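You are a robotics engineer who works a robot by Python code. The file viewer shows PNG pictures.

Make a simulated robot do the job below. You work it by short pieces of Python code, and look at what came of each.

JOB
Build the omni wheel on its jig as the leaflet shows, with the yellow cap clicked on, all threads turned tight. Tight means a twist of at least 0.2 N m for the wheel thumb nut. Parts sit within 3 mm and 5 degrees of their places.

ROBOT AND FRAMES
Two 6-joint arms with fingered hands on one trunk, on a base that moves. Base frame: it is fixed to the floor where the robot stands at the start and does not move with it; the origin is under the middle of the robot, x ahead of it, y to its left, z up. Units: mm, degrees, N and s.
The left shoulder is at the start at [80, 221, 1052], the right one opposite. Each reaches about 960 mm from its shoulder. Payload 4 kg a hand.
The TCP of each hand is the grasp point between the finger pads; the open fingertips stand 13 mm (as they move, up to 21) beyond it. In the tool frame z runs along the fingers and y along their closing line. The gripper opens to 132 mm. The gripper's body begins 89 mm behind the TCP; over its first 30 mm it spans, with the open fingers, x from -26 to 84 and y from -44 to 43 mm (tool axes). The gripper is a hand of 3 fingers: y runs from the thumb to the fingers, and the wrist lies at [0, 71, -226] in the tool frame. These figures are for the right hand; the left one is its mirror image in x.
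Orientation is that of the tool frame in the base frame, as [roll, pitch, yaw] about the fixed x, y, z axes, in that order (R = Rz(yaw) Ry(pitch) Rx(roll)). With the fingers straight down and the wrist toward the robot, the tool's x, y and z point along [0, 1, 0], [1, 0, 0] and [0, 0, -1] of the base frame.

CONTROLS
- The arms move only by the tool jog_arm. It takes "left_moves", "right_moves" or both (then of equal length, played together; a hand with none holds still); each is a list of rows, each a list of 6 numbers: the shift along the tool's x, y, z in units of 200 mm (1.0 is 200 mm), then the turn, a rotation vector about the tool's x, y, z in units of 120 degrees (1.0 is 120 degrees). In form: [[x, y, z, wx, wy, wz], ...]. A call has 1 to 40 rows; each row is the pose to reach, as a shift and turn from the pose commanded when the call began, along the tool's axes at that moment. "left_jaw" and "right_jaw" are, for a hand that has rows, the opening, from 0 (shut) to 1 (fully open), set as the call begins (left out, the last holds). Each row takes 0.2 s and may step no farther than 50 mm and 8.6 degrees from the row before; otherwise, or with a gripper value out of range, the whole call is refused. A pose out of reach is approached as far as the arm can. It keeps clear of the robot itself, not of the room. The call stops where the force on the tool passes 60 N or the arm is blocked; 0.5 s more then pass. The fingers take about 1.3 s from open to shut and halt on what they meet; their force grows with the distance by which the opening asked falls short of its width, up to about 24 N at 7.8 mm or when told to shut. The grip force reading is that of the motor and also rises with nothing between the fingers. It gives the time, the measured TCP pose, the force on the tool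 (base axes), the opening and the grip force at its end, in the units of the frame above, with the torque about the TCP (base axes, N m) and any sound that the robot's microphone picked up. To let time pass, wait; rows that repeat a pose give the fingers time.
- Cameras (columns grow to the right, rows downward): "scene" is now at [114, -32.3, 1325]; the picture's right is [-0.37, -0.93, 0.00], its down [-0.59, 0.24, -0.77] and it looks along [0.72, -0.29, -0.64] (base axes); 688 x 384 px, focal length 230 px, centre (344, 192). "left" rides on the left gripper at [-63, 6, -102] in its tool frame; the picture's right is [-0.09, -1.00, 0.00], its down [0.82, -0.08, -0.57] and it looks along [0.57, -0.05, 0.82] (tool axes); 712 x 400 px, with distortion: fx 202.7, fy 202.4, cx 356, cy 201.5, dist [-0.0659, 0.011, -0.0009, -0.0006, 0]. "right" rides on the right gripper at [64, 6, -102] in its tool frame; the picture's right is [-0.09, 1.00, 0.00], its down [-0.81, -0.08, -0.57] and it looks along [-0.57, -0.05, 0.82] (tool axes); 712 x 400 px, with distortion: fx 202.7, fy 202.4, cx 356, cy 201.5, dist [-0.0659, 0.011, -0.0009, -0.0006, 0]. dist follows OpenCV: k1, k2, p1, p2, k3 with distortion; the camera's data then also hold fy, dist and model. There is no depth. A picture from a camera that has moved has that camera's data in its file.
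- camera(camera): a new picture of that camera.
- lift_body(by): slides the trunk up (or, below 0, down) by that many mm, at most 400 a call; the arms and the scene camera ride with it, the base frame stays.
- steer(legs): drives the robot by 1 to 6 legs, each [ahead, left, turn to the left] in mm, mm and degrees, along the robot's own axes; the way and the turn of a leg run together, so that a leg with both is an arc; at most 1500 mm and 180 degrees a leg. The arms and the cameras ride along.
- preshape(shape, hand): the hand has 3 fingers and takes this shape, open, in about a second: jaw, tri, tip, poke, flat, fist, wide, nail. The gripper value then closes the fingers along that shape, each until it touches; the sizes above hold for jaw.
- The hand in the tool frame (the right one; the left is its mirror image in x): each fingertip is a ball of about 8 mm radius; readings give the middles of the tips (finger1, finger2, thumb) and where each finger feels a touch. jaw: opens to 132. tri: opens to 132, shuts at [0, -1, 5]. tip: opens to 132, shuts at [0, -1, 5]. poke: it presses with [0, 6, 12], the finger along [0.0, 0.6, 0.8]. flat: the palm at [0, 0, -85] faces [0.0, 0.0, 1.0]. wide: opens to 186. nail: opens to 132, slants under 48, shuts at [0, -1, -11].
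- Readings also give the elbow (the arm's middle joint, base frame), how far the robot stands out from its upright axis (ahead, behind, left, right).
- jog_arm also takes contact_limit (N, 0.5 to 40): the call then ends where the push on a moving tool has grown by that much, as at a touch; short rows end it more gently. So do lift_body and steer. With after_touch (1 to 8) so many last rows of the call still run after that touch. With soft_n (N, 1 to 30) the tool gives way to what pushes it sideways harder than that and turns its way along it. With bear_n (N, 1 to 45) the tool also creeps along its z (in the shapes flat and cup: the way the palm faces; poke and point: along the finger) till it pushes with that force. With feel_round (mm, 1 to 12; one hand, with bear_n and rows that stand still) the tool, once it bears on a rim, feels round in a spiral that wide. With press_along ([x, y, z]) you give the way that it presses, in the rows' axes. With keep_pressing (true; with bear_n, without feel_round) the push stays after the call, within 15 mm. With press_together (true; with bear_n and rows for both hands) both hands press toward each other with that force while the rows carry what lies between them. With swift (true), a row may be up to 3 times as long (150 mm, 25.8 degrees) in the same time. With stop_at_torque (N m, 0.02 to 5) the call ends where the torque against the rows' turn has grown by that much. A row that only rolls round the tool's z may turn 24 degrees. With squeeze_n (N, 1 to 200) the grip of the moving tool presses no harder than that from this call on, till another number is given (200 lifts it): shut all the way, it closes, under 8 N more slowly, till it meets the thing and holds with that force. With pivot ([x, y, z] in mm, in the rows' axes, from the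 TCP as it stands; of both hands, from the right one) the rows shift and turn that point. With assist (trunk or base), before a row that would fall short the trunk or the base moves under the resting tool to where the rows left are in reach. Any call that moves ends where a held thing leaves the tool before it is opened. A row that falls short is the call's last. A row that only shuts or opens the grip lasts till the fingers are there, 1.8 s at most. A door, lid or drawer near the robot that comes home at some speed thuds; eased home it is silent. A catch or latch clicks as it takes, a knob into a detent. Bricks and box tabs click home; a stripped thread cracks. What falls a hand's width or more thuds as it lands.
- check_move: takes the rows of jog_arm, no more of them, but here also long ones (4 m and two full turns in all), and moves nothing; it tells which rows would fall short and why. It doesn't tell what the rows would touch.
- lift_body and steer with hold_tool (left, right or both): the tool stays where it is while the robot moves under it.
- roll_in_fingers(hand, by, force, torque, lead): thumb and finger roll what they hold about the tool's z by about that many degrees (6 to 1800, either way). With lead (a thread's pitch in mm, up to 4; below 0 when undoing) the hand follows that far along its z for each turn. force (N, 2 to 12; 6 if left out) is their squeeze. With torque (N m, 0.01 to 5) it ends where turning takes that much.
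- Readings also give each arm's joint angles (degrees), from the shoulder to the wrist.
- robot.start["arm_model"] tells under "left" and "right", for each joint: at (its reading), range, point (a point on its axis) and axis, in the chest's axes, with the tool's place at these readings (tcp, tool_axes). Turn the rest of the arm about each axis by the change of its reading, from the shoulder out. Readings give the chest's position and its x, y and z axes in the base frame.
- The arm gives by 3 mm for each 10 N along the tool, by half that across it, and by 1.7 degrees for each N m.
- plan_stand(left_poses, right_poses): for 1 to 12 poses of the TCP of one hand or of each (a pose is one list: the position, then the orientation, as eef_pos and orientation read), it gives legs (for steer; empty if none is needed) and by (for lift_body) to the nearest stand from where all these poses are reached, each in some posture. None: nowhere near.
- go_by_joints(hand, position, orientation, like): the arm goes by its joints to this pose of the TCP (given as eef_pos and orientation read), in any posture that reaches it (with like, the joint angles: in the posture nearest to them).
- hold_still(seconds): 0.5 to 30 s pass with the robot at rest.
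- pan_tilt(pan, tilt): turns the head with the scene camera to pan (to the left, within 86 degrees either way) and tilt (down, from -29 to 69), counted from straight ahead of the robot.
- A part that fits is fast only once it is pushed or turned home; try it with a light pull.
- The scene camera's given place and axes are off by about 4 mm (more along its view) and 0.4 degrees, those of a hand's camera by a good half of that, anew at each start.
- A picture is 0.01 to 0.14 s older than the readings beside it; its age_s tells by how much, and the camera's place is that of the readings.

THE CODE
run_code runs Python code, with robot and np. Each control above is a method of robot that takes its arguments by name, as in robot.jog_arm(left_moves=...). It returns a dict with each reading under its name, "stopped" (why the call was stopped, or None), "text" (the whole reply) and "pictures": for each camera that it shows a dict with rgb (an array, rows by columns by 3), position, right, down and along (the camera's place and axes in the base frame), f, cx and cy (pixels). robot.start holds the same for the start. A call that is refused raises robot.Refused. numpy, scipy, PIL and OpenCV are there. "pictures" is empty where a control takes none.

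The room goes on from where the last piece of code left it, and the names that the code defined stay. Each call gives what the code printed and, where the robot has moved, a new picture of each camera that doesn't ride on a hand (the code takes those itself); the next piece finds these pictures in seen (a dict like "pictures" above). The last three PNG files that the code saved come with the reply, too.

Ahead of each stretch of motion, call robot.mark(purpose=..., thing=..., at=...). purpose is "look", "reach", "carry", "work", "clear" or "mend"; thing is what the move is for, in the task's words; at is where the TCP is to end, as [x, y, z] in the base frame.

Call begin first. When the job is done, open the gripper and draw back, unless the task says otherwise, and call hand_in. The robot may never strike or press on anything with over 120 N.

Request:
begin()

```text
The code runs in /workdir/runs/start0.
time_s: 0.0
left_eef_pos: [588.1, 90.1, 519.9]
left_orientation: [151.9, 6.9, 88.3]
left_ft_force: [0.9, 0.3, -0.6]
left_wrist_torque: [0.01, 0.04, 0.03]
left_width: 132.0
left_grasp_force: 0.1
left_shape: jaw
left_fingertips: [[-12.6, 73.8, 4.1], [12.1, 75.0, 5.1], [0.1, -74.6, 4.0]]
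left_joint angles: [-12.3, 15.3, 0.0, 89.9, 9.7, -115.3, 13.2]
left_elbow: [210.1, 192.0, 698.7]
right_eef_pos: [273.0, -203.9, 1095.5]
right_orientation: [-180.0, 0.0, 90.1]
right_ft_force: [0.2, -0.4, 0.3]
right_wrist_torque: [0.0, -0.03, 0.0]
right_width: 132.0
right_grasp_force: 0.1
right_shape: jaw
right_fingertips: [[11.7, 73.9, 5.2], [-12.3, 73.9, 4.7], [0.3, -74.7, 4.5]]
right_joint angles: [-3.9, 75.8, 0.0, 129.5, -2.7, 114.8, 1.8]
right_elbow: [452.5, -195.4, 997.8]
trunk travel left (down, up): [-304.0, 536.0]
robot x, y, heading: [2.5, 0.7, 0.2]
stands out: [669.0, 290.0, 306.0, 297.0]
chest position: [2.5, -0.3, 1051.5]
chest axes: [[1.0, 0.0, -0.0028], [0.0, 1.0, 0.0002], [0.0028, -0.0002, 1.0]]
head pan, tilt: [-21.8, 39.3]
at 0 s; pictures: scene
```

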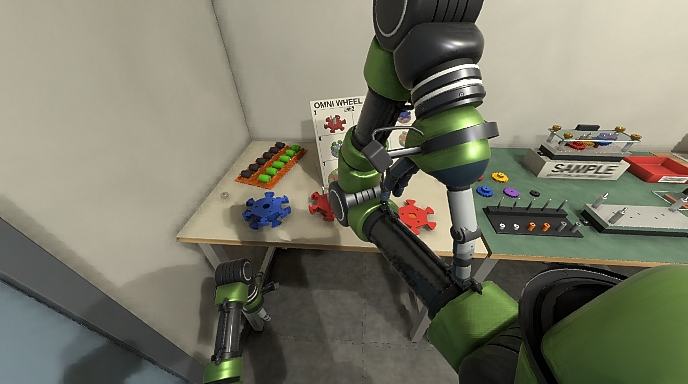

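```python
from PIL import Image
import json
print(robot.start.keys())
print(robot.start['arm_model'])
for c in ['scene','left','right']:
    r=robot.camera(camera=c)
    p=r['pictures'][c]
    print(c,{k:(v if k!='rgb' else v.shape) for k,v in p.items()})
    im=Image.fromarray(p['rgb']); im=im.resize((im.width*2,im.height*2),Image.LANCZOS); im.save(f'{c}.png')
print(r['text'])
```

```text
dict_keys(['stopped', 'text', 'time_s', 'left_eef_pos', 'left_orientation', 'left_ft_force', 'left_wrist_torque', 'left_width', 'left_grasp_force', 'left_shape', 'left_fingertips', 'left_joint angles', 'left_elbow', 'right_eef_pos', 'right_orientation', 'right_ft_force', 'right_wrist_torque', 'right_width', 'right_grasp_force', 'right_shape', 'right_fingertips', 'right_joint angles', 'right_elbow', 'trunk travel left (down, up)', 'robot x, y, heading', 'stands out', 'chest position', 'chest axes', 'head pan, tilt', 'pictures', 'arm_model'])
{'left': {'at': [-12.27, 15.26, 0.0, 89.86, 9.7, -115.29, 13.24], 'range': [[-107.0, 107.0], [-66.0, 124.0], [0.0, 0.0], [2.0, 147.0], [-164.0, 164.0], [-115.0, 115.0], [-172.0, 172.0]], 'point': [[76.7, 221.0, 103.9], [77.0, 221.0, 0.3], [106.3, 214.7, -108.1], [210.3, 192.2, -351.1], [323.2, 167.6, -358.8], [542.4, 119.9, -297.5], [528.0, 112.2, -365.6]], 'axis': [[-0.0028, 0.0002, 1.0], [-0.2125, -0.9772, -0.0004], [0.0, 0.0, 0.0], [-0.2125, -0.9772, -0.0004], [-0.9426, 0.2051, -0.2637], [-0.2529, -0.9538, 0.1621], [0.2053, 0.1108, 0.9724]], 'slides': [False, False, False, False, False, False, False], 'tcp': [586.5, 90.9, -528.0], 'tool_axes': [[0.0296, 0.9924, -0.1193], [0.8814, 0.0304, 0.4715], [0.4715, -0.1191, -0.8738]]}, 'right': {'at': [-3.89, 75.82, 0.0, 129.51, -2.73, 114.82, 1.83], 'range': [[-107.0, 107.0], [-66.0, 124.0], [0.0, 0.0],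 [2.0, 147.0], [-164.0, 164.0], [-115.0, 115.0], [-172.0, 172.0]], 'point': [[76.7, -220.6, 104.0], [77.0, -220.7, 0.4], [185.9, -213.3, -26.9], [449.2, -195.4, -53.7], [436.4, -196.2, 61.5], [336.5, -202.9, 271.4], [291.8, -202.9, 217.6]], 'axis': [[0.0028, -0.0002, -1.0], [0.0678, -0.9977, 0.0004], [0.0, 0.0, 0.0], [0.0678, -0.9977, 0.0004], [-0.4293, -0.0288, 0.9027], [0.0248, -0.9995, -0.0202], [-0.6392, -0.0003, -0.769]], 'slides': [False, False, False, False, False, False, False], 'tcp': [266.9, -203.0, 45.5], 'tool_axes': [[-0.0002, 1.0, -0.0002], [1.0, 0.0003, 0.0046], [0.0046, -0.0002, -1.0]]}}
scene {'position': array([ 114. ,  -32.3, 1325. ]), 'right': array([-3.708e-01, -9.287e-01,  9.000e-04]), 'down': array([-0.5909,  0.2352, -0.7717]), 'along': array([ 0.7165, -0.2867, -0.636 ]), 'f': 229.6, 'cx': 344.0, 'cy': 192.0, 'age_s': 0.038, 'rgb': (384, 688, 3)}
left {'position': array([545.9,  39.9, 619.4]), 'right': array([-0.8826, -0.1228, -0.4537]), 'down': array([-0.3129,  0.8738,  0.3721]), 'along': array([ 0.3508,  0.4705, -0.8097]), 'f': 202.7, 'cx': 356.0, 'cy': 201.5, 'fy': 202.4, 'dist': array([-0.0659,  0.011 , -0.0009, -0.0006,  0.    ]), 'model': 'radial', 'age_s': 0.047, 'rgb': (400, 712, 3)}
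right {'position': array([ 279.5, -141.8, 1199. ]), 'right': array([ 9.957e-01, -9.260e-02,  2.000e-04]), 'down': array([-0.0758, -0.8142,  0.5755]), 'along': array([-0.0531, -0.5731, -0.8178]), 'f': 202.7, 'cx': 356.0, 'cy': 201.5, 'fy': 202.4, 'dist': array([-0.0659,  0.011 , -0.0009, -0.0006,  0.    ]), 'model': 'radial', 'age_s': 0.025, 'rgb': (400, 712, 3)}
taken
at 0 s; pictures: scene.png, left.png, right.png
```

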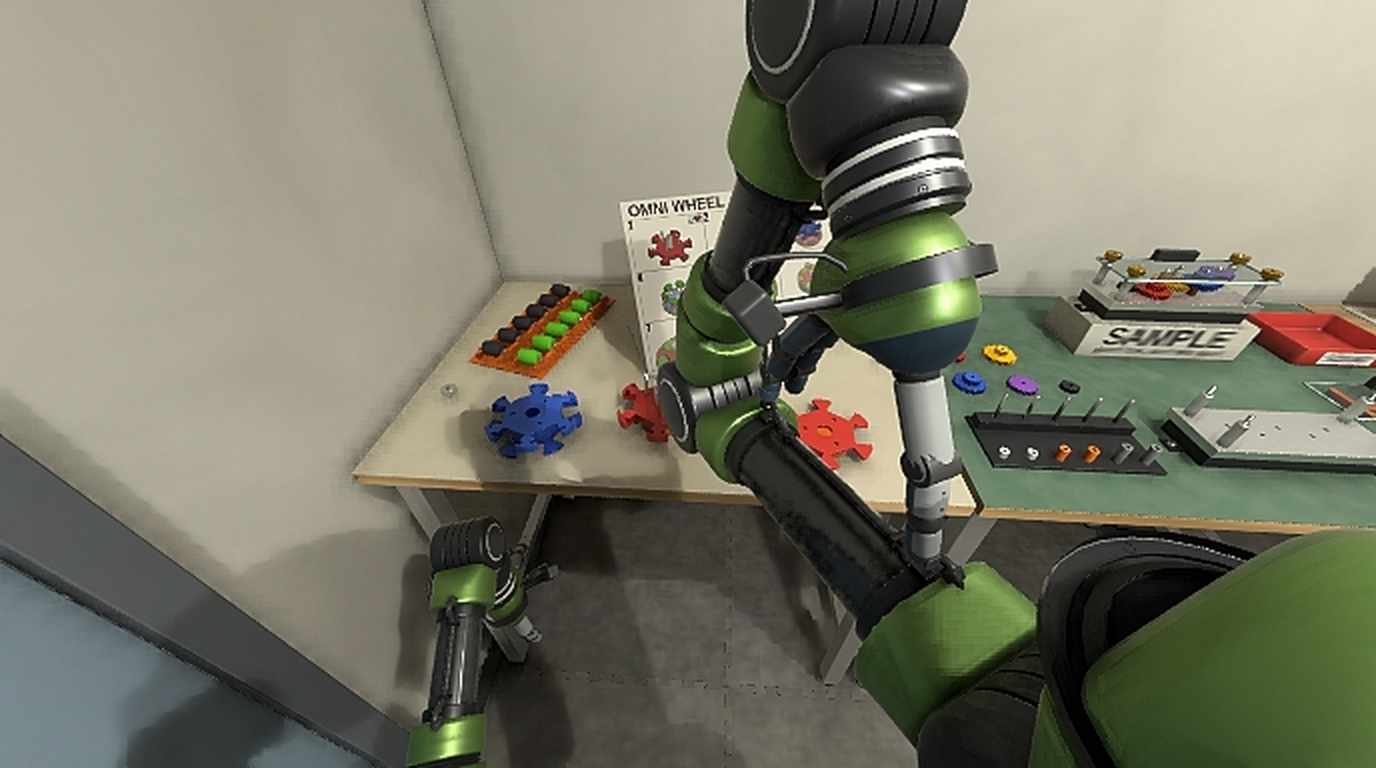

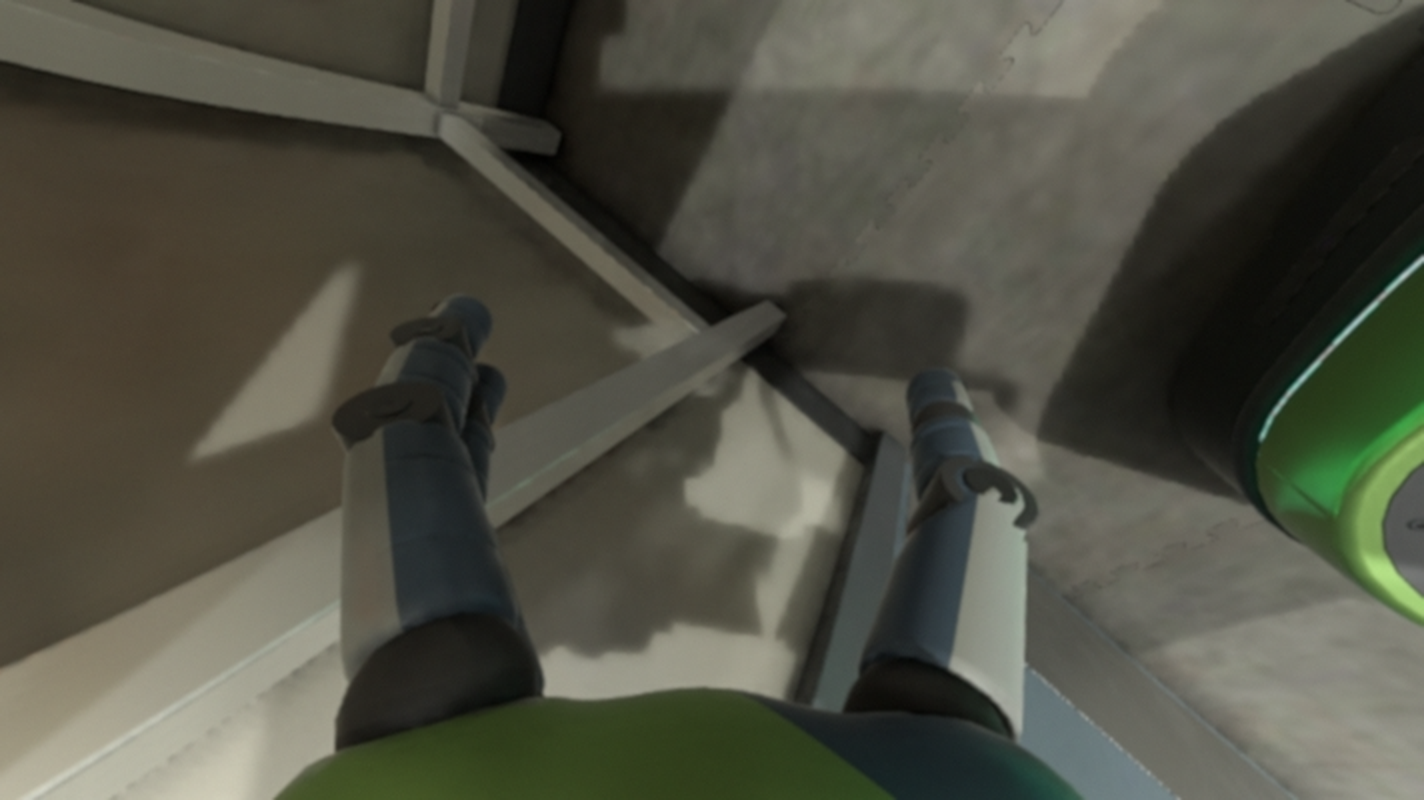

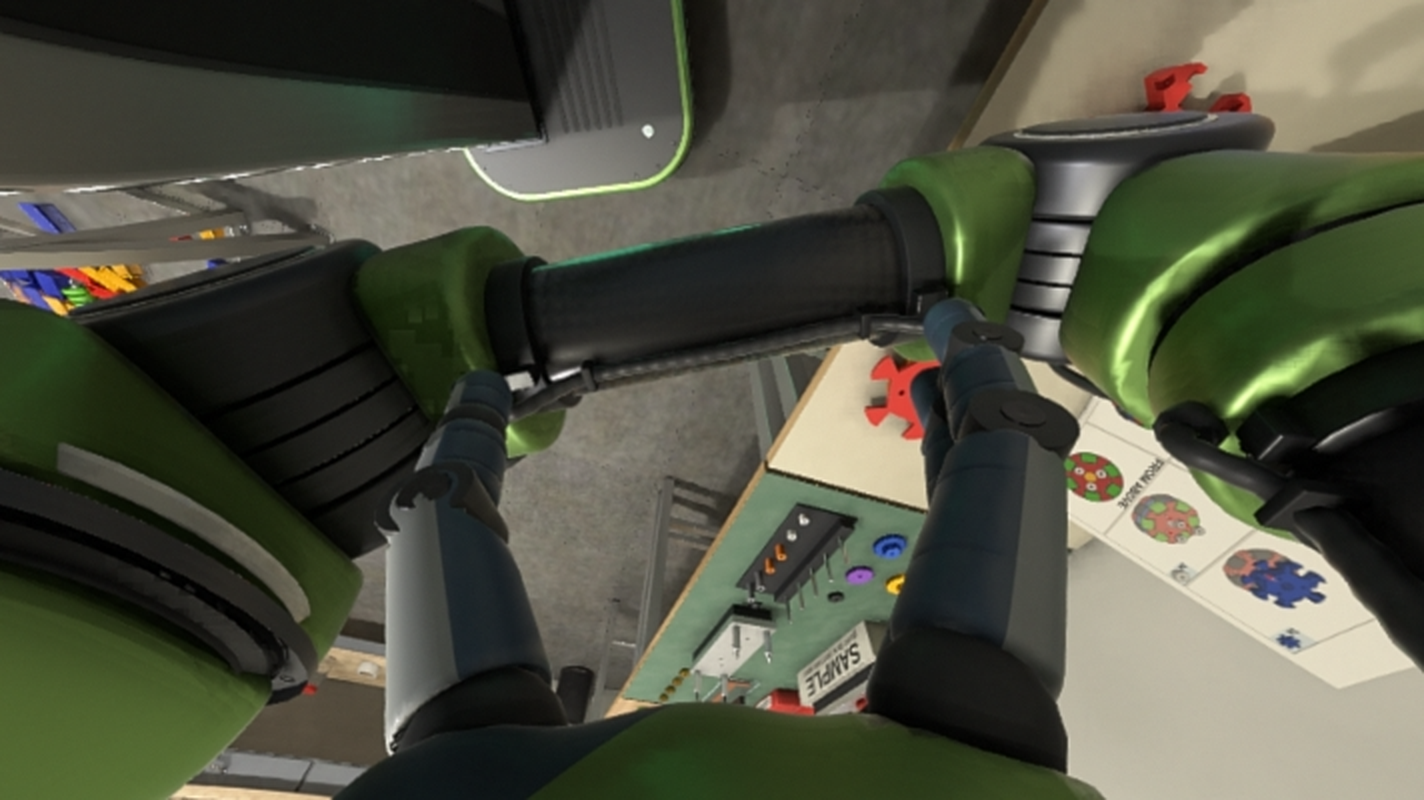

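```python
import cv2
from scipy.spatial.transform import Rotation as Rot
np.set_printoptions(precision=1,suppress=True,linewidth=150)
def Kof(p): return np.array([[p['f'],0,p['cx']],[0,p.get('fy',p['f']),p['cy']],[0,0,1.]])
def Rc(p): return np.array([p['right'],p['down'],p['along']]).T
def ray(p,u,v):
    d=p.get('dist')
    if d is not None:
        x,y=cv2.undistortPointsIter(np.array([[[u,v]]],float),Kof(p),np.array(d,float),None,None,(3,100,1e-10))[0,0]
    else: x,y=(u-p['cx'])/p['f'],(v-p['cy'])/p['f']
    r=Rc(p)@np.array([x,y,1.]); return np.array(p['position'],float),r/np.linalg.norm(r)
def onz(p,u,v,z):
    o,r=ray(p,u,v); return o+r*(z-o[2])/r[2]
def proj(p,P):
    P=np.atleast_2d(np.array(P,float)); c=(P-p['position'])@Rc(p)
    x=c[:,0]/c[:,2]; y=c[:,1]/c[:,2]
    d=p.get('dist')
    if d is not None:
        r2=x*x+y*y; k=1+d[0]*r2+d[1]*r2**2+d[4]*r2**3
        x,y=x*k+2*d[2]*x*y+d[3]*(r2+2*x*x), y*k+d[2]*(r2+2*y*y)+2*d[3]*x*y
    return np.c_[p['f']*x+p['cx'],p.get('fy',p['f'])*y+p['cy']]
def tri(obs):
    A=np.zeros((3,3));b=np.zeros(3);rs=[]
    for p,u,v in obs:
        o,r=ray(p,u,v);M=np.eye(3)-np.outer(r,r);A+=M;b+=M@o;rs.append((o,M))
    X=np.linalg.solve(A,b);return X,[round(float(np.linalg.norm(M@(X-o))),1) for o,M in rs]
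def cam(c): return robot.camera(camera=c)['pictures'][c]
def crop(p,x0,y0,x1,y1,s,name,grid=True):
    from PIL import ImageDraw
    rgb=p['rgb'] if isinstance(p,dict) else p
    im=Image.fromarray(np.asarray(rgb).astype(np.uint8)).crop((x0,y0,x1,y1)).resize((int((x1-x0)*s),int((y1-y0)*s)),Image.BICUBIC)
    if grid:
        d=ImageDraw.Draw(im); st=10 if s>=5 else 20 if s>=3 else 50
        for x in range((x0//st+1)*st,x1,st):
            X=(x-x0+.5)*s; d.line([(X,0),(X,6)],fill=(255,255,0)); d.text((X+2,6),str(x),fill=(255,255,0))
        for y in range((y0//st+1)*st,y1,st):
            Y=(y-y0+.5)*s; d.line([(0,Y),(6,Y)],fill=(255,255,0)); d.text((8,Y-5),str(y),fill=(255,255,0))
    im.save(name); return im
S0=cam('scene');R0=cam('right');L0=cam('left')
print(tri([(S0,488,256),(R0,383.5,233)]))
print(tri([(S0,511,192),(R0,430,287.5)]), tri([(S0,484.5,191),(R0,445,273)]))
for z in (720,750,780):
  print(z,[onz(S0,u,v,z) for u,v in [(177,237),(488,256),(251,140),(267,210),(415,216),(224,195)]])
crop(S0,170,90,450,260,5,'a.png')
```

```text
(array([ 320.1, -552. ,  777.6]), [1.8, 1.8])
(array([ 485.6, -833.4,  793.4]), [2.4, 2.4]) (array([ 522. , -742.3,  798.5]), [2.0, 2.0])
720 [array([782.3, 301.6, 720. ]), array([ 341.1, -603.9,  720. ]), array([1425.4,   15.2,  720. ]), array([803.9,   5.2, 720. ]), array([ 570.1, -496.2,  720. ]), array([958.6, 156.5, 720. ])]
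750 [array([749.2, 285.1, 750. ]), array([ 329.8, -575.6,  750. ]), array([1360.3,   12.8,  750. ]), array([769.6,   3.3, 750. ]), array([ 547.5, -473.2,  750. ]), array([916.7, 147.1, 750. ])]
780 [array([716.1, 268.5, 780. ]), array([ 318.6, -547.2,  780. ]), array([1295.3,   10.4,  780. ]), array([735.4,   1.5, 780. ]), array([ 524.9, -450.2,  780. ]), array([874.8, 137.8, 780. ])]
at 0 s; pictures: a.png
```

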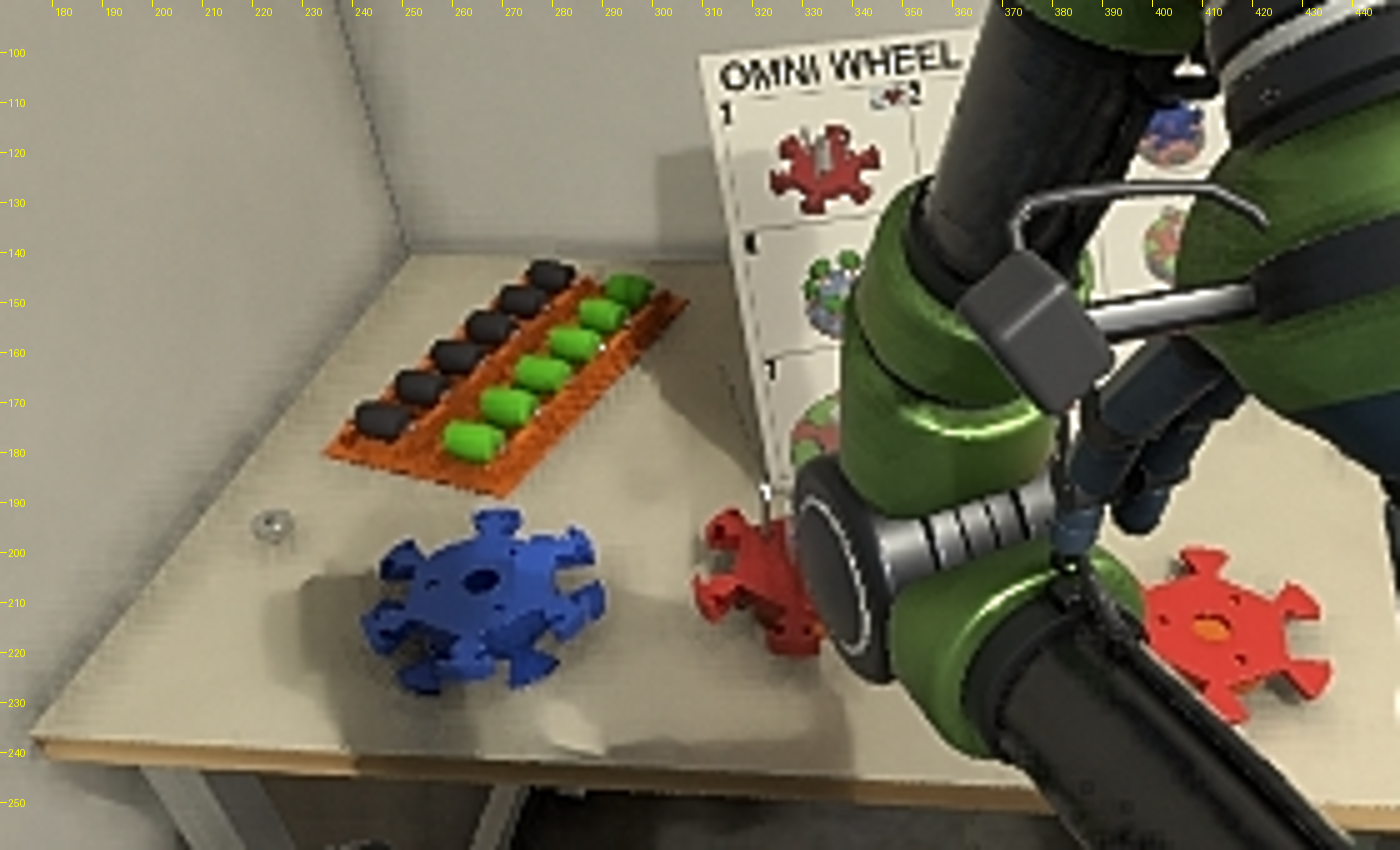

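```python
from scipy.optimize import least_squares
AM=robot.start['arm_model']
def rpy2R(o): return Rot.from_euler('xyz',o,degrees=True).as_matrix()
def R2rpy(R): return Rot.from_matrix(R).as_euler('xyz',degrees=True)
def ortho(R):
    U,_,V=np.linalg.svd(R);return U@V
def fk(h,q,pts=False):
    m=AM[h];R=np.eye(3);t=np.zeros(3);P=[]
    for i in range(7):
        p=np.array(m['point'][i]);P.append(R@p+t)
        a=np.array(m['axis'][i])
        if np.linalg.norm(a)<.5: continue
        Ri=Rot.from_rotvec(a/np.linalg.norm(a)*np.radians(q[i]-m['at'][i])).as_matrix()
        t=t+R@(p-Ri@p);R=R@Ri
    T=R@np.array(m['tcp'])+t; RT=R@ortho(np.array(m['tool_axes']).T)
    return (T,RT,P) if pts else (T,RT)
for h in ('left','right'):
    T,R,P=fk(h,[0,0,0,2,0,0,0],True); print(h,T,R.round(2),np.array(P))
    T,R,P=fk(h,[0,90,0,2,0,0,0],True); print(h,T,R.round(2),np.array(P))
idx=[0,1,3,4,5,6]
def ik(h,T,R,q0):
    rg=np.array(AM[h]['range'])[idx]
    def f(x):
        q=np.zeros(7);q[idx]=x;t,r=fk(h,q)
        return np.r_[t-T,200*Rot.from_matrix(r@R.T).as_rotvec()]
    s=least_squares(f,np.clip(np.array(q0,float)[idx],rg[:,0]+.01,rg[:,1]-.01),bounds=(rg[:,0],rg[:,1]),xtol=1e-6,ftol=1e-6,max_nfev=60)
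    q=np.zeros(7);q[idx]=s.x;return q,np.linalg.norm(s.fun)
for nm,(u,v,z) in dict(b1=(246,174,795),b6=(280,144,795),g1=(264,178,795),g6=(295,147,795),blue=(266,206,815),red=(412,215,800),nut=(224,195,785),leafTL=(310,101,1000),tray1=(235,180,780),tray2=(270,189,780),tray3=(307,150,780),leafBL=(324,190,780)).items():
    P=onz(S0,u,v,z); d=P[:2]-[716,268]; print(nm,P,np.array([d@[-0.438,-0.899],d@[0.899,-0.438]]))
```

```text
left [ 190.2  220.8 -932.5] [[-0.   0.7  0.7]
 [ 1.   0.  -0. ]
 [-0.   0.7 -0.7]] [[  76.7  221.   103.9]
 [  77.   221.     0.3]
 [  77.4  221.  -112.2]
 [ 116.1  221.  -374.6]
 [  82.4  220.9 -485.4]
 [  91.1  220.8 -717.8]
 [  93.8  220.9 -787.8]]
left [1009.8  221.1  113.5] [[-0.  -0.7  0.7]
 [ 1.   0.   0. ]
 [-0.   0.7  0.7]] [[ 76.7 221.  103.9]
 [ 77.  221.    0.3]
 [189.5 221.    0.7]
 [451.9 221.1  39.4]
 [562.7 221.    5.7]
 [795.1 221.   14.4]
 [865.1 221.1  17.1]]
right [ 189.9 -220.9 -932.4] [[-0.   0.7  0.7]
 [ 1.   0.  -0. ]
 [-0.   0.7 -0.7]] [[  76.7 -220.6  104. ]
 [  77.  -220.7    0.4]
 [  77.3 -220.7 -112.1]
 [ 115.9 -220.8 -374.5]
 [  82.1 -220.8 -485.4]
 [  90.9 -220.8 -717.8]
 [  93.6 -220.8 -787.7]]
right [1009.8 -220.7  113.3] [[ 0.  -0.7  0.7]
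 [ 1.   0.   0. ]
 [-0.   0.7  0.7]] [[  76.7 -220.6  104. ]
 [  77.  -220.7    0.4]
 [ 189.5 -220.7    0.7]
 [ 451.9 -220.7   39.3]
 [ 562.8 -220.7    5.5]
 [ 795.2 -220.7   14.3]
 [ 865.1 -220.7   17. ]]
b1 [961.7  51.7 795. ] [ 86.8 315.6]
b6 [1166.8 -118.2  795. ] [149.8 574.4]
g1 [907.1 -12.  795. ] [168.1 294.4]
g6 [1110.1 -179.4  795. ] [229.6 550.3]
blue [715.9  -0.1 815. ] [241.1 117.3]
red [ 517.1 -428.6  800. ] [713.3 126.3]
nut [867.8 136.2 785. ] [ 52.  194.2]
leafTL [1103.5 -270.8 1000. ] [314.7 584.4]
tray1 [958.3  97.4 780. ] [ 47.2 292.5]
tray2 [848.3 -24.  780. ] [204.5 246.8]
tray3 [1087.7 -230.6  780. ] [285.4 552.5]
leafBL [ 766.9 -212.3  780. ] [409.5 256.1]
at 0 s; pictures: none, as the robot has not moved
```

```python
# planning frame: a = into table (n), b = left (-u)
def Rhead(hd,tilt=0,side=0):
    # hd: heading (deg, CCW from frame x) of tool -y; tilt: fingers lean toward heading; 
    R0=np.array([[0,-1,0],[-1,0,0],[0,0,-1.]]).T
    return Rot.from_euler('z',hd,degrees=True).as_matrix()@Rot.from_euler('y',-tilt,degrees=True).as_matrix()@Rot.from_euler('x',side,degrees=True).as_matrix()@R0
def sols(h,T,R):
    out=[]
    az=np.degrees(np.arctan2(T[1]-(221 if h=='left' else -221),T[0]-77))*(1 if h=='left' else -1)
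    for s in ([0,-60,0],[60,-60,120],[-60,-60,-120],[120,60,0],[-120,60,0],[0,-50,165],[0,-50,-165]):
        q,e=ik(h,T,R,[az,30,0,70]+s)
        if e<2 and not any(np.abs(q-o).max()<3 for o in out): out.append(q)
    return out
import time;t=time.time()
for lift in (250,400):
  for (u0,n0) in ((450,-280),):
    print('lift',lift,u0,n0)
    def ch(u,n,z): return np.array([n-n0,-(u-u0),z-1052-lift])
    for hd in range(60,-241,-30):
        print(' jig',hd,[q.round().astype(int).tolist() for q in sols('left',ch(463,140,820),Rhead(hd))])
    for nm,(u,n) in dict(b1=(87,316),b6=(150,574),g6=(230,550)).items():
      for tl in (0,20,35):
        print(nm,tl,[q.round().astype(int).tolist() for q in sols('left',ch(u,n,795),Rhead(-14,tl))])
print(time.time()-t)
```

```text
lift 250 450 -280
 jig 60 []
 jig 30 [[-44, 4, 0, 112, -39, -100, -119], [-44, 4, 0, 112, 141, 100, 61]]
 jig 0 [[-41, 0, 0, 117, -25, -85, -144], [-41, 0, 0, 117, 155, 85, 36]]
 jig -30 []
 jig -60 [[-29, -1, 0, 118, 19, -81, 153], [-29, -1, 0, 118, -161, 81, -27]]
 jig -90 [[-26, 3, 0, 113, 36, -95, 126], [-26, 3, 0, 113, -144, 95, -54]]
 jig -120 [[-25, 8, 0, 107, 44, -112, 103], [-25, 8, 0, 107, -136, 112, -77]]
 jig -150 []
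 jig -180 []
 jig -210 []
 jig -240 []
b1 0 [[19, 16, 0, 92, 22, -74, 147], [19, 16, 0, 92, -158, 74, -33]]
b1 20 [[25, 6, 0, 98, 40, -58, 134], [25, 6, 0, 98, -140, 58, -46]]
b1 35 [[29, 0, 0, 98, 61, -49, 116], [29, 0, 0, 98, -119, 49, -64]]
b6 0 []
b6 20 [[10, 58, 0, 12, 61, -24, 109], [10, 58, 0, 12, -119, 24, -71]]
b6 35 [[12, 43, 0, 34, 83, -25, 91], [12, 43, 0, 34, -97, 25, -89]]
g6 0 []
g6 20 [[3, 41, 0, 44, 30, -30, 145], [3, 41, 0, 44, -150, 30, -36]]
g6 35 [[4, 33, 0, 52, 60, -21, 116], [4, 33, 0, 52, -120, 21, -64]]
lift 400 450 -280
 jig 60 [[-44, 7, 0, 83, -39, -99, -79], [-44, 7, 0, 83, 141, 99, 101]]
 jig 30 [[-44, 1, 0, 89, -39, -80, -103], [-44, 1, 0, 89, 141, 80, 77]]
 jig 0 [[-41, -3, 0, 95, -28, -62, -132], [-41, -3, 0, 95, 152, 62, 48]]
 jig -30 []
 jig -60 [[-29, -4, 0, 96, 23, -58, 143], [-29, -4, 0, 96, -157, 58, -37]]
 jig -90 [[-26, 0, 0, 91, 37, -75, 111], [-26, 0, 0, 91, -143, 75, -69]]
 jig -120 [[-25, 5, 0, 85, 40, -94, 86], [-25, 5, 0, 85, -140, 94, -94]]
 jig -150 [[-26, 11, 0, 78, 35, -110, 62], [-26, 11, 0, 78, -145, 110, -118]]
 jig -180 []
 jig -210 []
 jig -240 []
b1 0 [[20, 16, 0, 66, 27, -51, 135], [20, 16, 0, 66, -153, 51, -45]]
b1 20 [[25, 8, 0, 71, 56, -41, 109], [25, 8, 0, 71, -123, 41, -71]]
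b1 35 [[29, 5, 0, 66, 88, -41, 79], [29, 5, 0, 66, -92, 41, -101]]
b6 0 []
b6 20 []
b6 35 []
g6 0 []
g6 20 []
g6 35 []
12.329675674438477
at 0 s; pictures: none, as the robot has not moved
```

```python
ST=dict(robot.start)
def upd(r):
    for k,v in r.items():
        if k not in('pictures','text'): ST[k]=v
    return r
def pose(h): return np.array(ST[h+'_eef_pos'],float),rpy2R(ST[h+'_orientation'])
def chest(): return np.array(ST['chest position'],float),ortho(np.array(ST['chest axes'],float).T)
def fkw(h,q):
    c,C=chest();T,R=fk(h,q);return c+C@T,C@R
def ikw(h,T,R,q0=None):
    c,C=chest();return ik(h,C.T@(T-c),C.T@R,ST[h+'_joint angles'] if q0 is None else q0)
def torows(h,poses,base=None):
    T0,R0=pose(h) if base is None else base
    return [list(map(float,np.r_[R0.T@(T-T0)/200,np.degrees(Rot.from_matrix(R0.T@R).as_rotvec())/120])) for T,R in poses]
def steps(poses,start):
    P=[start]+list(poses)
    return max(np.linalg.norm(a[0]-b[0]) for a,b in zip(P,P[1:])),max(np.degrees(Rot.from_matrix(a[1].T@b[1]).magnitude()) for a,b in zip(P,P[1:]))
def ease(n,k=0.25):
    # trapezoid speed profile, n samples in (0,1]
    t=(np.arange(n)+.5)/n; v=np.clip(np.minimum(t,1-t)/k,0.25,1); return np.cumsum(v)/v.sum()
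def jpath(h,qs,n):
    from scipy.interpolate import PchipInterpolator
    qs=np.array(qs,float); f=PchipInterpolator(np.linspace(0,1,len(qs)),qs)
    T0,R0=pose(h);t0,r0=fkw(h,qs[0])
    out=[]
    for s in ease(n):
        T,R=fkw(h,f(s));out.append((T+(T0-t0),R@r0.T@R0))
    return out
def un(P):
    d=np.asarray(P)[...,:2]-[716,268]; return np.stack([d@[-0.438,-0.899],d@[0.899,-0.438]],-1)
def handpts(h,T,R):
    s=1 if h=='right' else -1
    L=np.array([[0,84,13],[0,-84,13],[s*90,6,-102],[0,71,-226],[-s*28,0,-100],[0,60,-100],[0,-60,-100]])
    return T+L@R.T
q0=ST['left_joint angles']
pl=jpath('left',[q0,[-8,-10,0,108,15,-103,55],[-5,-22,0,122,25,-72,125]],20)
print(steps(pl,pose('left')))
for T,R in pl[::2]+pl[-1:]:
    H=handpts('left',T,R);U=un(H);print(T,R2rpy(R),'max n',U[:,1].max().round(),'min u',U[:,0].min().round(),'z',H[:,2].min().round(),H[:,2].max().round())
print(robot.check_move(left_moves=torows('left',pl))['text'])
for z in (150,250,300): print(z,[onz(R0,u,v,z) for u,v in [(345,0),(345,70),(265,100),(235,78),(270,67)]])
```

```text
(np.float64(28.238910485956378), np.float64(11.124286765530186))
[581.4  94.1 514.9] [152.3   6.8  89.4] max n 26.0 min u 178.0 z 465.0 746.0
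[560.5 106.5 500. ] [153.4   6.3  93.1] max n 0.0 min u 171.0 z 451.0 733.0
[521.5 130.  476.5] [154.7   5.3 101.6] max n -51.0 min u 158.0 z 429.0 710.0
[478.5 155.9 457.8] [155.2   4.4 113.8] max n -113.0 min u 141.0 z 411.0 692.0
[443.3 177.1 450. ] [155.1   4.3 127.6] max n -148.0 min u 127.0 z 403.0 684.0
[416.4 192.2 450.8] [155.2   5.5 142.9] max n -164.0 min u 119.0 z 404.0 685.0
[393.8 199.9 455. ] [157.1   8.  161.3] max n -180.0 min u 121.0 z 411.0 689.0
[376.9 196.  462.2] [ 162.8   10.2 -177.2] max n -199.0 min u 141.0 z 426.0 695.0
[371.1 182.2 471.9] [ 170.6    9.6 -158.3] max n -210.0 min u 171.0 z 446.0 703.0
[371.8 171.6 478.9] [ 175.4    7.8 -148.7] max n -196.0 min u 175.0 z 459.0 708.0
[372.7 167.8 481.6] [ 176.9    7.  -145.8] max n -191.0 min u 174.0 z 464.0 709.0
every row is in reach
left fingertips at the last pose, as now bent (base frame): [[342.0, 236.0, 483.0], [322.0, 223.0, 480.0], [416.0, 107.0, 475.0]]
150 [array([257.6,  72.9, 150. ]), array([ 229.1, -163.8,  150. ]), array([-166.1, -246.2,  150. ]), array([-274.6, -138.7,  150. ]), array([ -99.8, -116.5,  150. ])]
250 [array([259.7,  52.4, 250. ]), array([ 233.9, -161.7,  250. ]), array([-123.6, -236.2,  250. ]), array([-221.8, -139. ,  250. ]), array([ -63.7, -118.9,  250. ])]
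300 [array([260.8,  42.2, 300. ]), array([ 236.3, -160.6,  300. ]), array([-102.4, -231.2,  300. ]), array([-195.4, -139.2,  300. ]), array([ -45.6, -120.1,  300. ])]
at 0 s; pictures: scene
```

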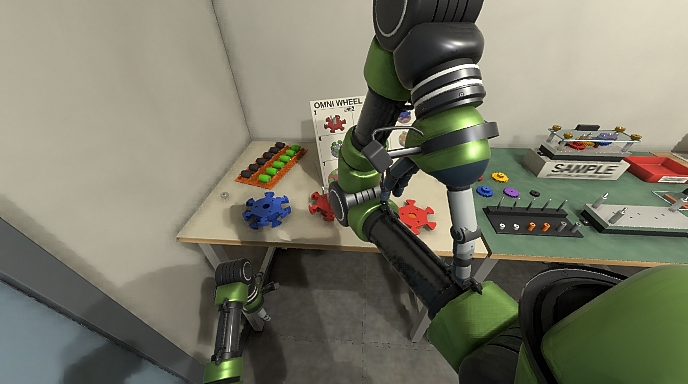

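```python
pl=jpath('left',[q0,[-8,-6,0,113,15,-105,60],[-5,-13,0,131,25,-88,135]],26)
print(steps(pl,pose('left')))
for T,R in pl[::4]+pl[-1:]:
    H=handpts('left',T,R);U=un(H);print(T,R2rpy(R),'max n',U[:,1].max().round(),'min u',U[:,0].min().round(),'z',H[:,2].min().round(),H[:,2].max().round())
def show(r,h=None):
    print('t',r.get('time_s'),'stopped',r.get('stopped'))
    for k in (['left','right'] if h is None else [h]):
        print(k,ST[k+'_eef_pos'],ST[k+'_orientation'],'F',ST[k+'_ft_force'],'M',ST[k+'_wrist_torque'],'w',ST[k+'_width'],'g',ST[k+'_grasp_force'],'q',ST[k+'_joint angles'])
    extra=[l for l in r['text'].split('\n') if l.split(':')[0] not in robot.start]
    if extra: print('   >>',extra)
if steps(pl,pose('left'))[1]<8.5:
    robot.mark(purpose='reach',thing='omni wheel parts',at=list(map(float,pl[-1][0])))
    r=upd(robot.jog_arm(left_moves=torows('left',pl)));show(r)
```

```text
(np.float64(17.494186501084105), np.float64(8.433555352361584))
[584.5  93.  517.8] [151.9   6.8  89.2] max n 30.0 min u 178.0 z 467.0 749.0
[558.2 114.4 504.7] [151.9   6.4  96.9] max n -9.0 min u 161.0 z 454.0 736.0
[508.5 154.2 494. ] [151.3   6.5 115.7] max n -90.0 min u 128.0 z 443.0 725.0
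[472.  184.  507.1] [151.4   9.3 138.8] max n -123.0 min u 104.0 z 456.0 736.0
[441.2 196.5 530.2] [156.9  13.3 166.8] max n -144.0 min u 105.0 z 486.0 760.0
[412.3 180.7 554.8] [ 169.8   11.2 -161.3] max n -175.0 min u 151.0 z 528.0 785.0
[404.9 160.5 572.4] [ 177.3    6.  -146. ] max n -160.0 min u 164.0 z 556.0 800.0
[404.4 157.2 575.2] [ 178.3    5.  -144.1] max n -157.0 min u 164.0 z 560.0 802.0
t 5.7 stopped None
left [406.1, 157.3, 576.1] [178.1, 4.9, -144.1] F [-0.6, 0.6, -0.6] M [0.02, -0.01, 0.0] w 132.0 g 0.1 q [-5.0, -13.2, 0.0, 130.9, 24.9, -87.6, 134.9]
right [273.1, -203.5, 1095.1] [-180.0, 0.0, 90.1] F [0.5, -0.3, 0.3] M [0.0, -0.01, 0.03] w 132.0 g 0.0 q [-3.9, 75.6, 0.0, 129.4, -2.8, 115.0, 1.8]
   >> ["left joints allow a turn about the tool's z of: [40.0, -30.0]"]
at 6 s; pictures: scene
```

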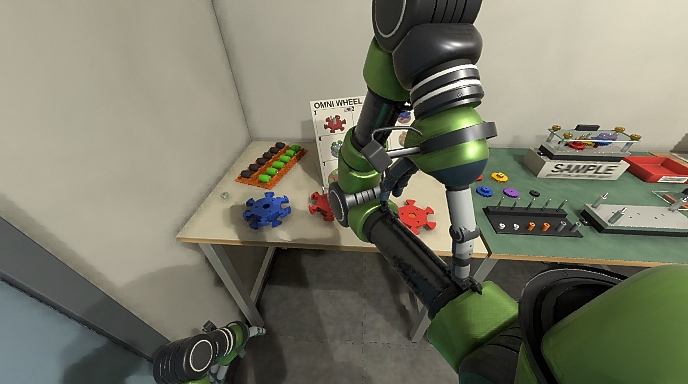

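```python
robot.mark(purpose='reach',thing='omni wheel parts',at=[406.,157.,926.])
r=upd(robot.lift_body(by=350));show(r);print(ST['chest position'],ST['trunk travel left (down, up)'])
S1=cam('scene');L1=cam('left');R1=cam('right')
crop(L1,0,0,712,400,2,'l.png');crop(R1,0,0,712,400,2,'r.png');crop(S1,170,130,520,330,4,'s.png')
```

```text
t 10.7 stopped None
left [405.8, 157.4, 925.1] [178.1, 4.9, -144.1] F [0.4, -0.2, 0.5] M [-0.01, -0.02, -0.02] w 132.0 g 0.1 q [-5.0, -13.3, 0.0, 130.9, 24.9, -87.5, 134.9]
right [274.2, -203.0, 1444.8] [-180.0, 0.0, 90.1] F [0.9, -0.2, -1.2] M [0.02, -0.01, -0.02] w 132.0 g 0.0 q [-3.9, 75.6, 0.0, 129.4, -2.8, 115.0, 1.8]
[3.5, -0.5, 1401.3] [-654.0, 186.0]
at 11 s; pictures: scene, l.png, r.png, s.png
```

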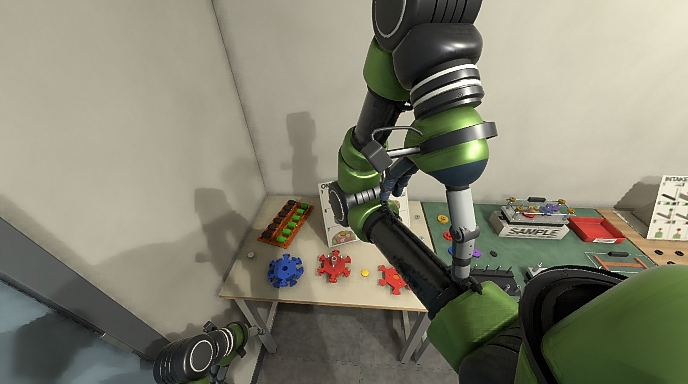

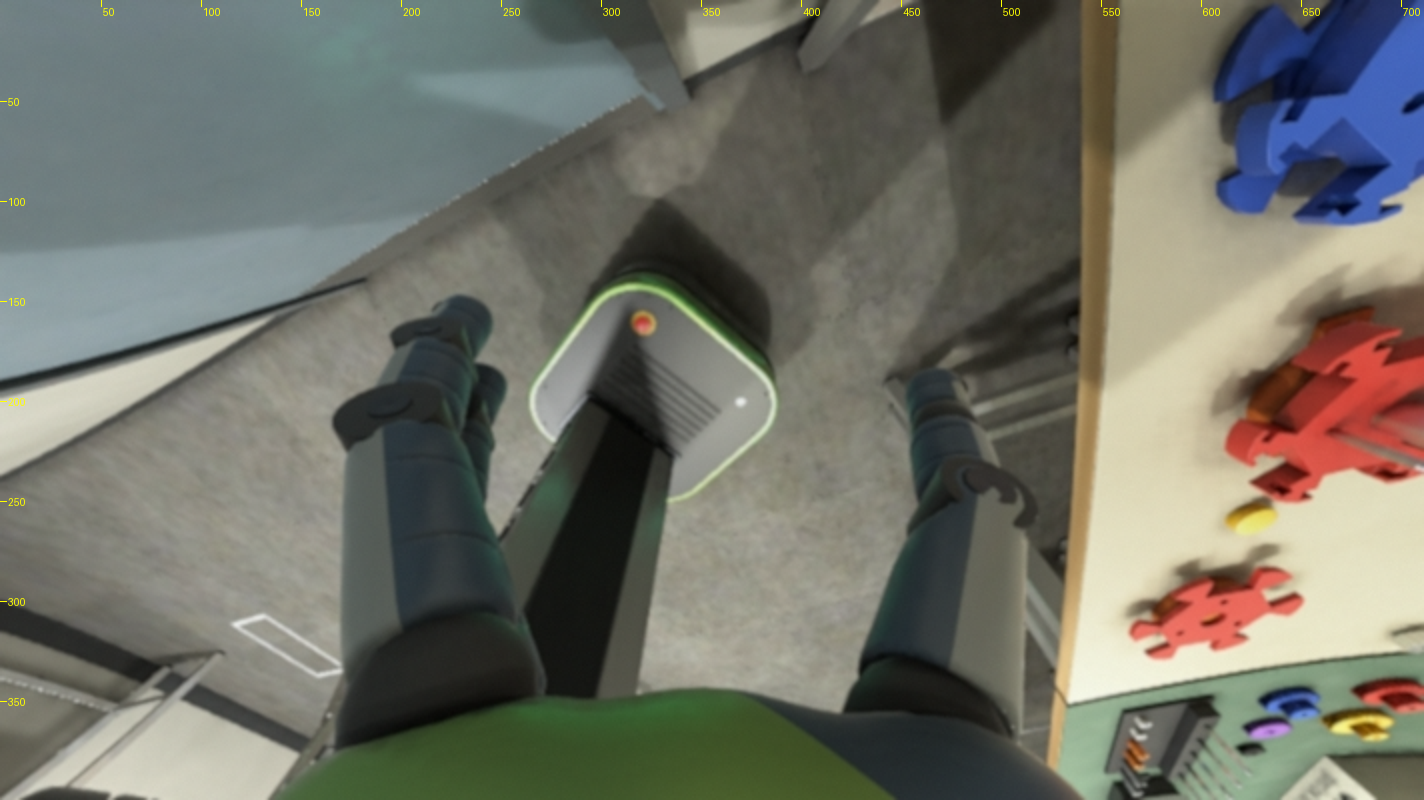

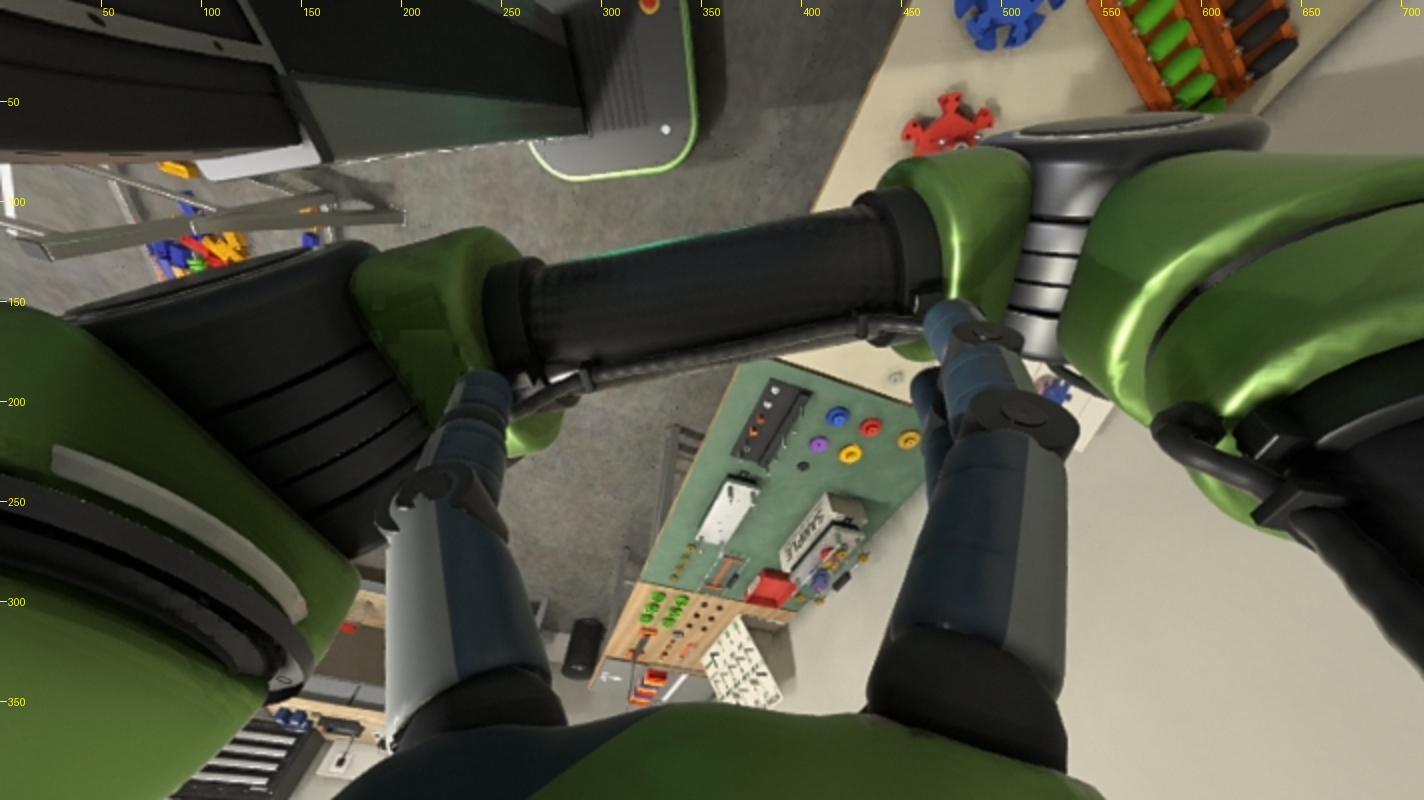

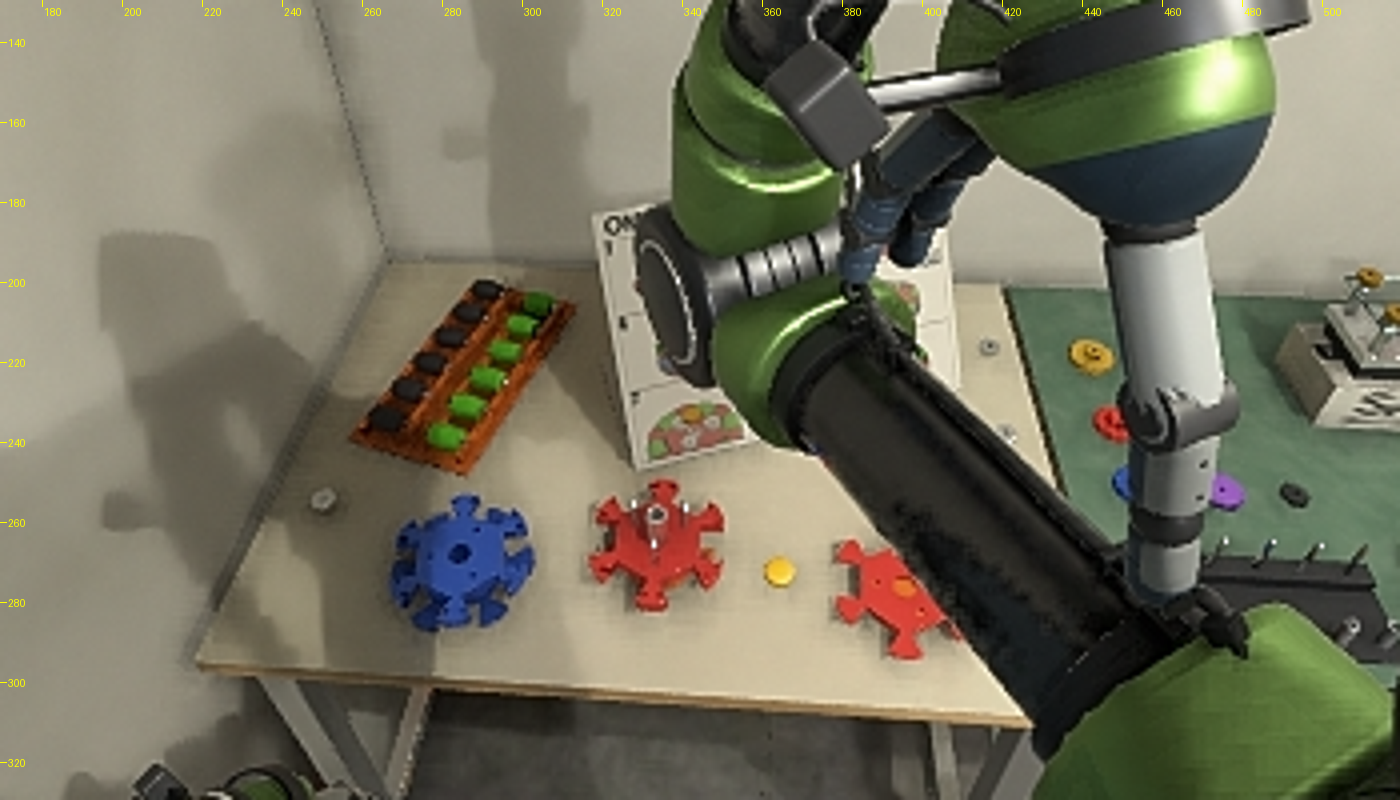

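```python
for nm,a,b in [('corner',(177,237),(218.5,295)),('nut',(224,194.5),(250,254)),('bluehole',(265.5,205),(284,267.5)),('g1',(264,177.5),(280.5,238.5)),('g6',(295,147),(303.5,205)),('b1',(245.5,173),(265.5,233.5)),('b6',(279.5,144),(291,201)),('leafTL',(309.3,100.5),(317,182.5)),('redhole',(411.5,214.5),(395,275.5)),('backcorner',(251.5,140),(266.5,194.5))]:
    X,e=tri([(S0,*a),(S1,*b)]);print(nm,X,un(X),e)
for nm,(u,v,z) in dict(jig=(333,266,815),cap=(364,272,785),nut2=(416.5,216,790),nut3=(421,237.5,790),leafBL=(328.5,246,778),leafB2=(358,240,778),corner2=(427,309.5,778),back2=(420,200.5,778)).items():
    P=onz(S1,u,v,z);print(nm,P,un(P))
```

```text
corner [701.4 260.9 793.4] [ 12.8 -10.1] [0.2, 0.2]
nut [847.1 130.6 802. ] [ 66.1 178.1] [0.4, 0.4]
bluehole [700.9  -0.4 832.2] [247.9 104. ] [0.1, 0.1]
g1 [864.2 -13.3 825.8] [188.  256.5] [0.2, 0.2]
g6 [1046.4 -169.3  829. ] [248.4 488.6] [0.7, 0.7]
b1 [922.4  48.3 824.4] [107.1 281.8] [0.0, 0.0]
b6 [1109.6 -112.1  824.2] [169.3 520.4] [0.7, 0.7]
leafTL [ 903.8 -220.4 1067.5] [356.9 382.8] [0.0, 0.0]
redhole [ 505.6 -413.5  818.9] [704.8 109.4] [0.9, 0.9]
backcorner [1245.9    7.   802.4] [  2.6 590.7] [0.6, 0.6]
jig [ 643.2 -194.   815. ] [447.2 136.9]
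cap [ 585.1 -313.2  785. ] [579.9 136.9]
nut2 [ 779.1 -718.7  790. ] [859.4 488.9]
nut3 [ 647.8 -651.4  790. ] [856.4 341.4]
leafBL [ 775.9 -217.3  778. ] [410.1 266.4]
leafB2 [ 756.5 -363.3  778. ] [549.8 312.9]
corner2 [ 358.3 -469.2  778. ] [819.5   1.3]
back2 [ 887.3 -823.2  778. ] [906. 632.]
at 11 s; pictures: none, as the robot has not moved
```

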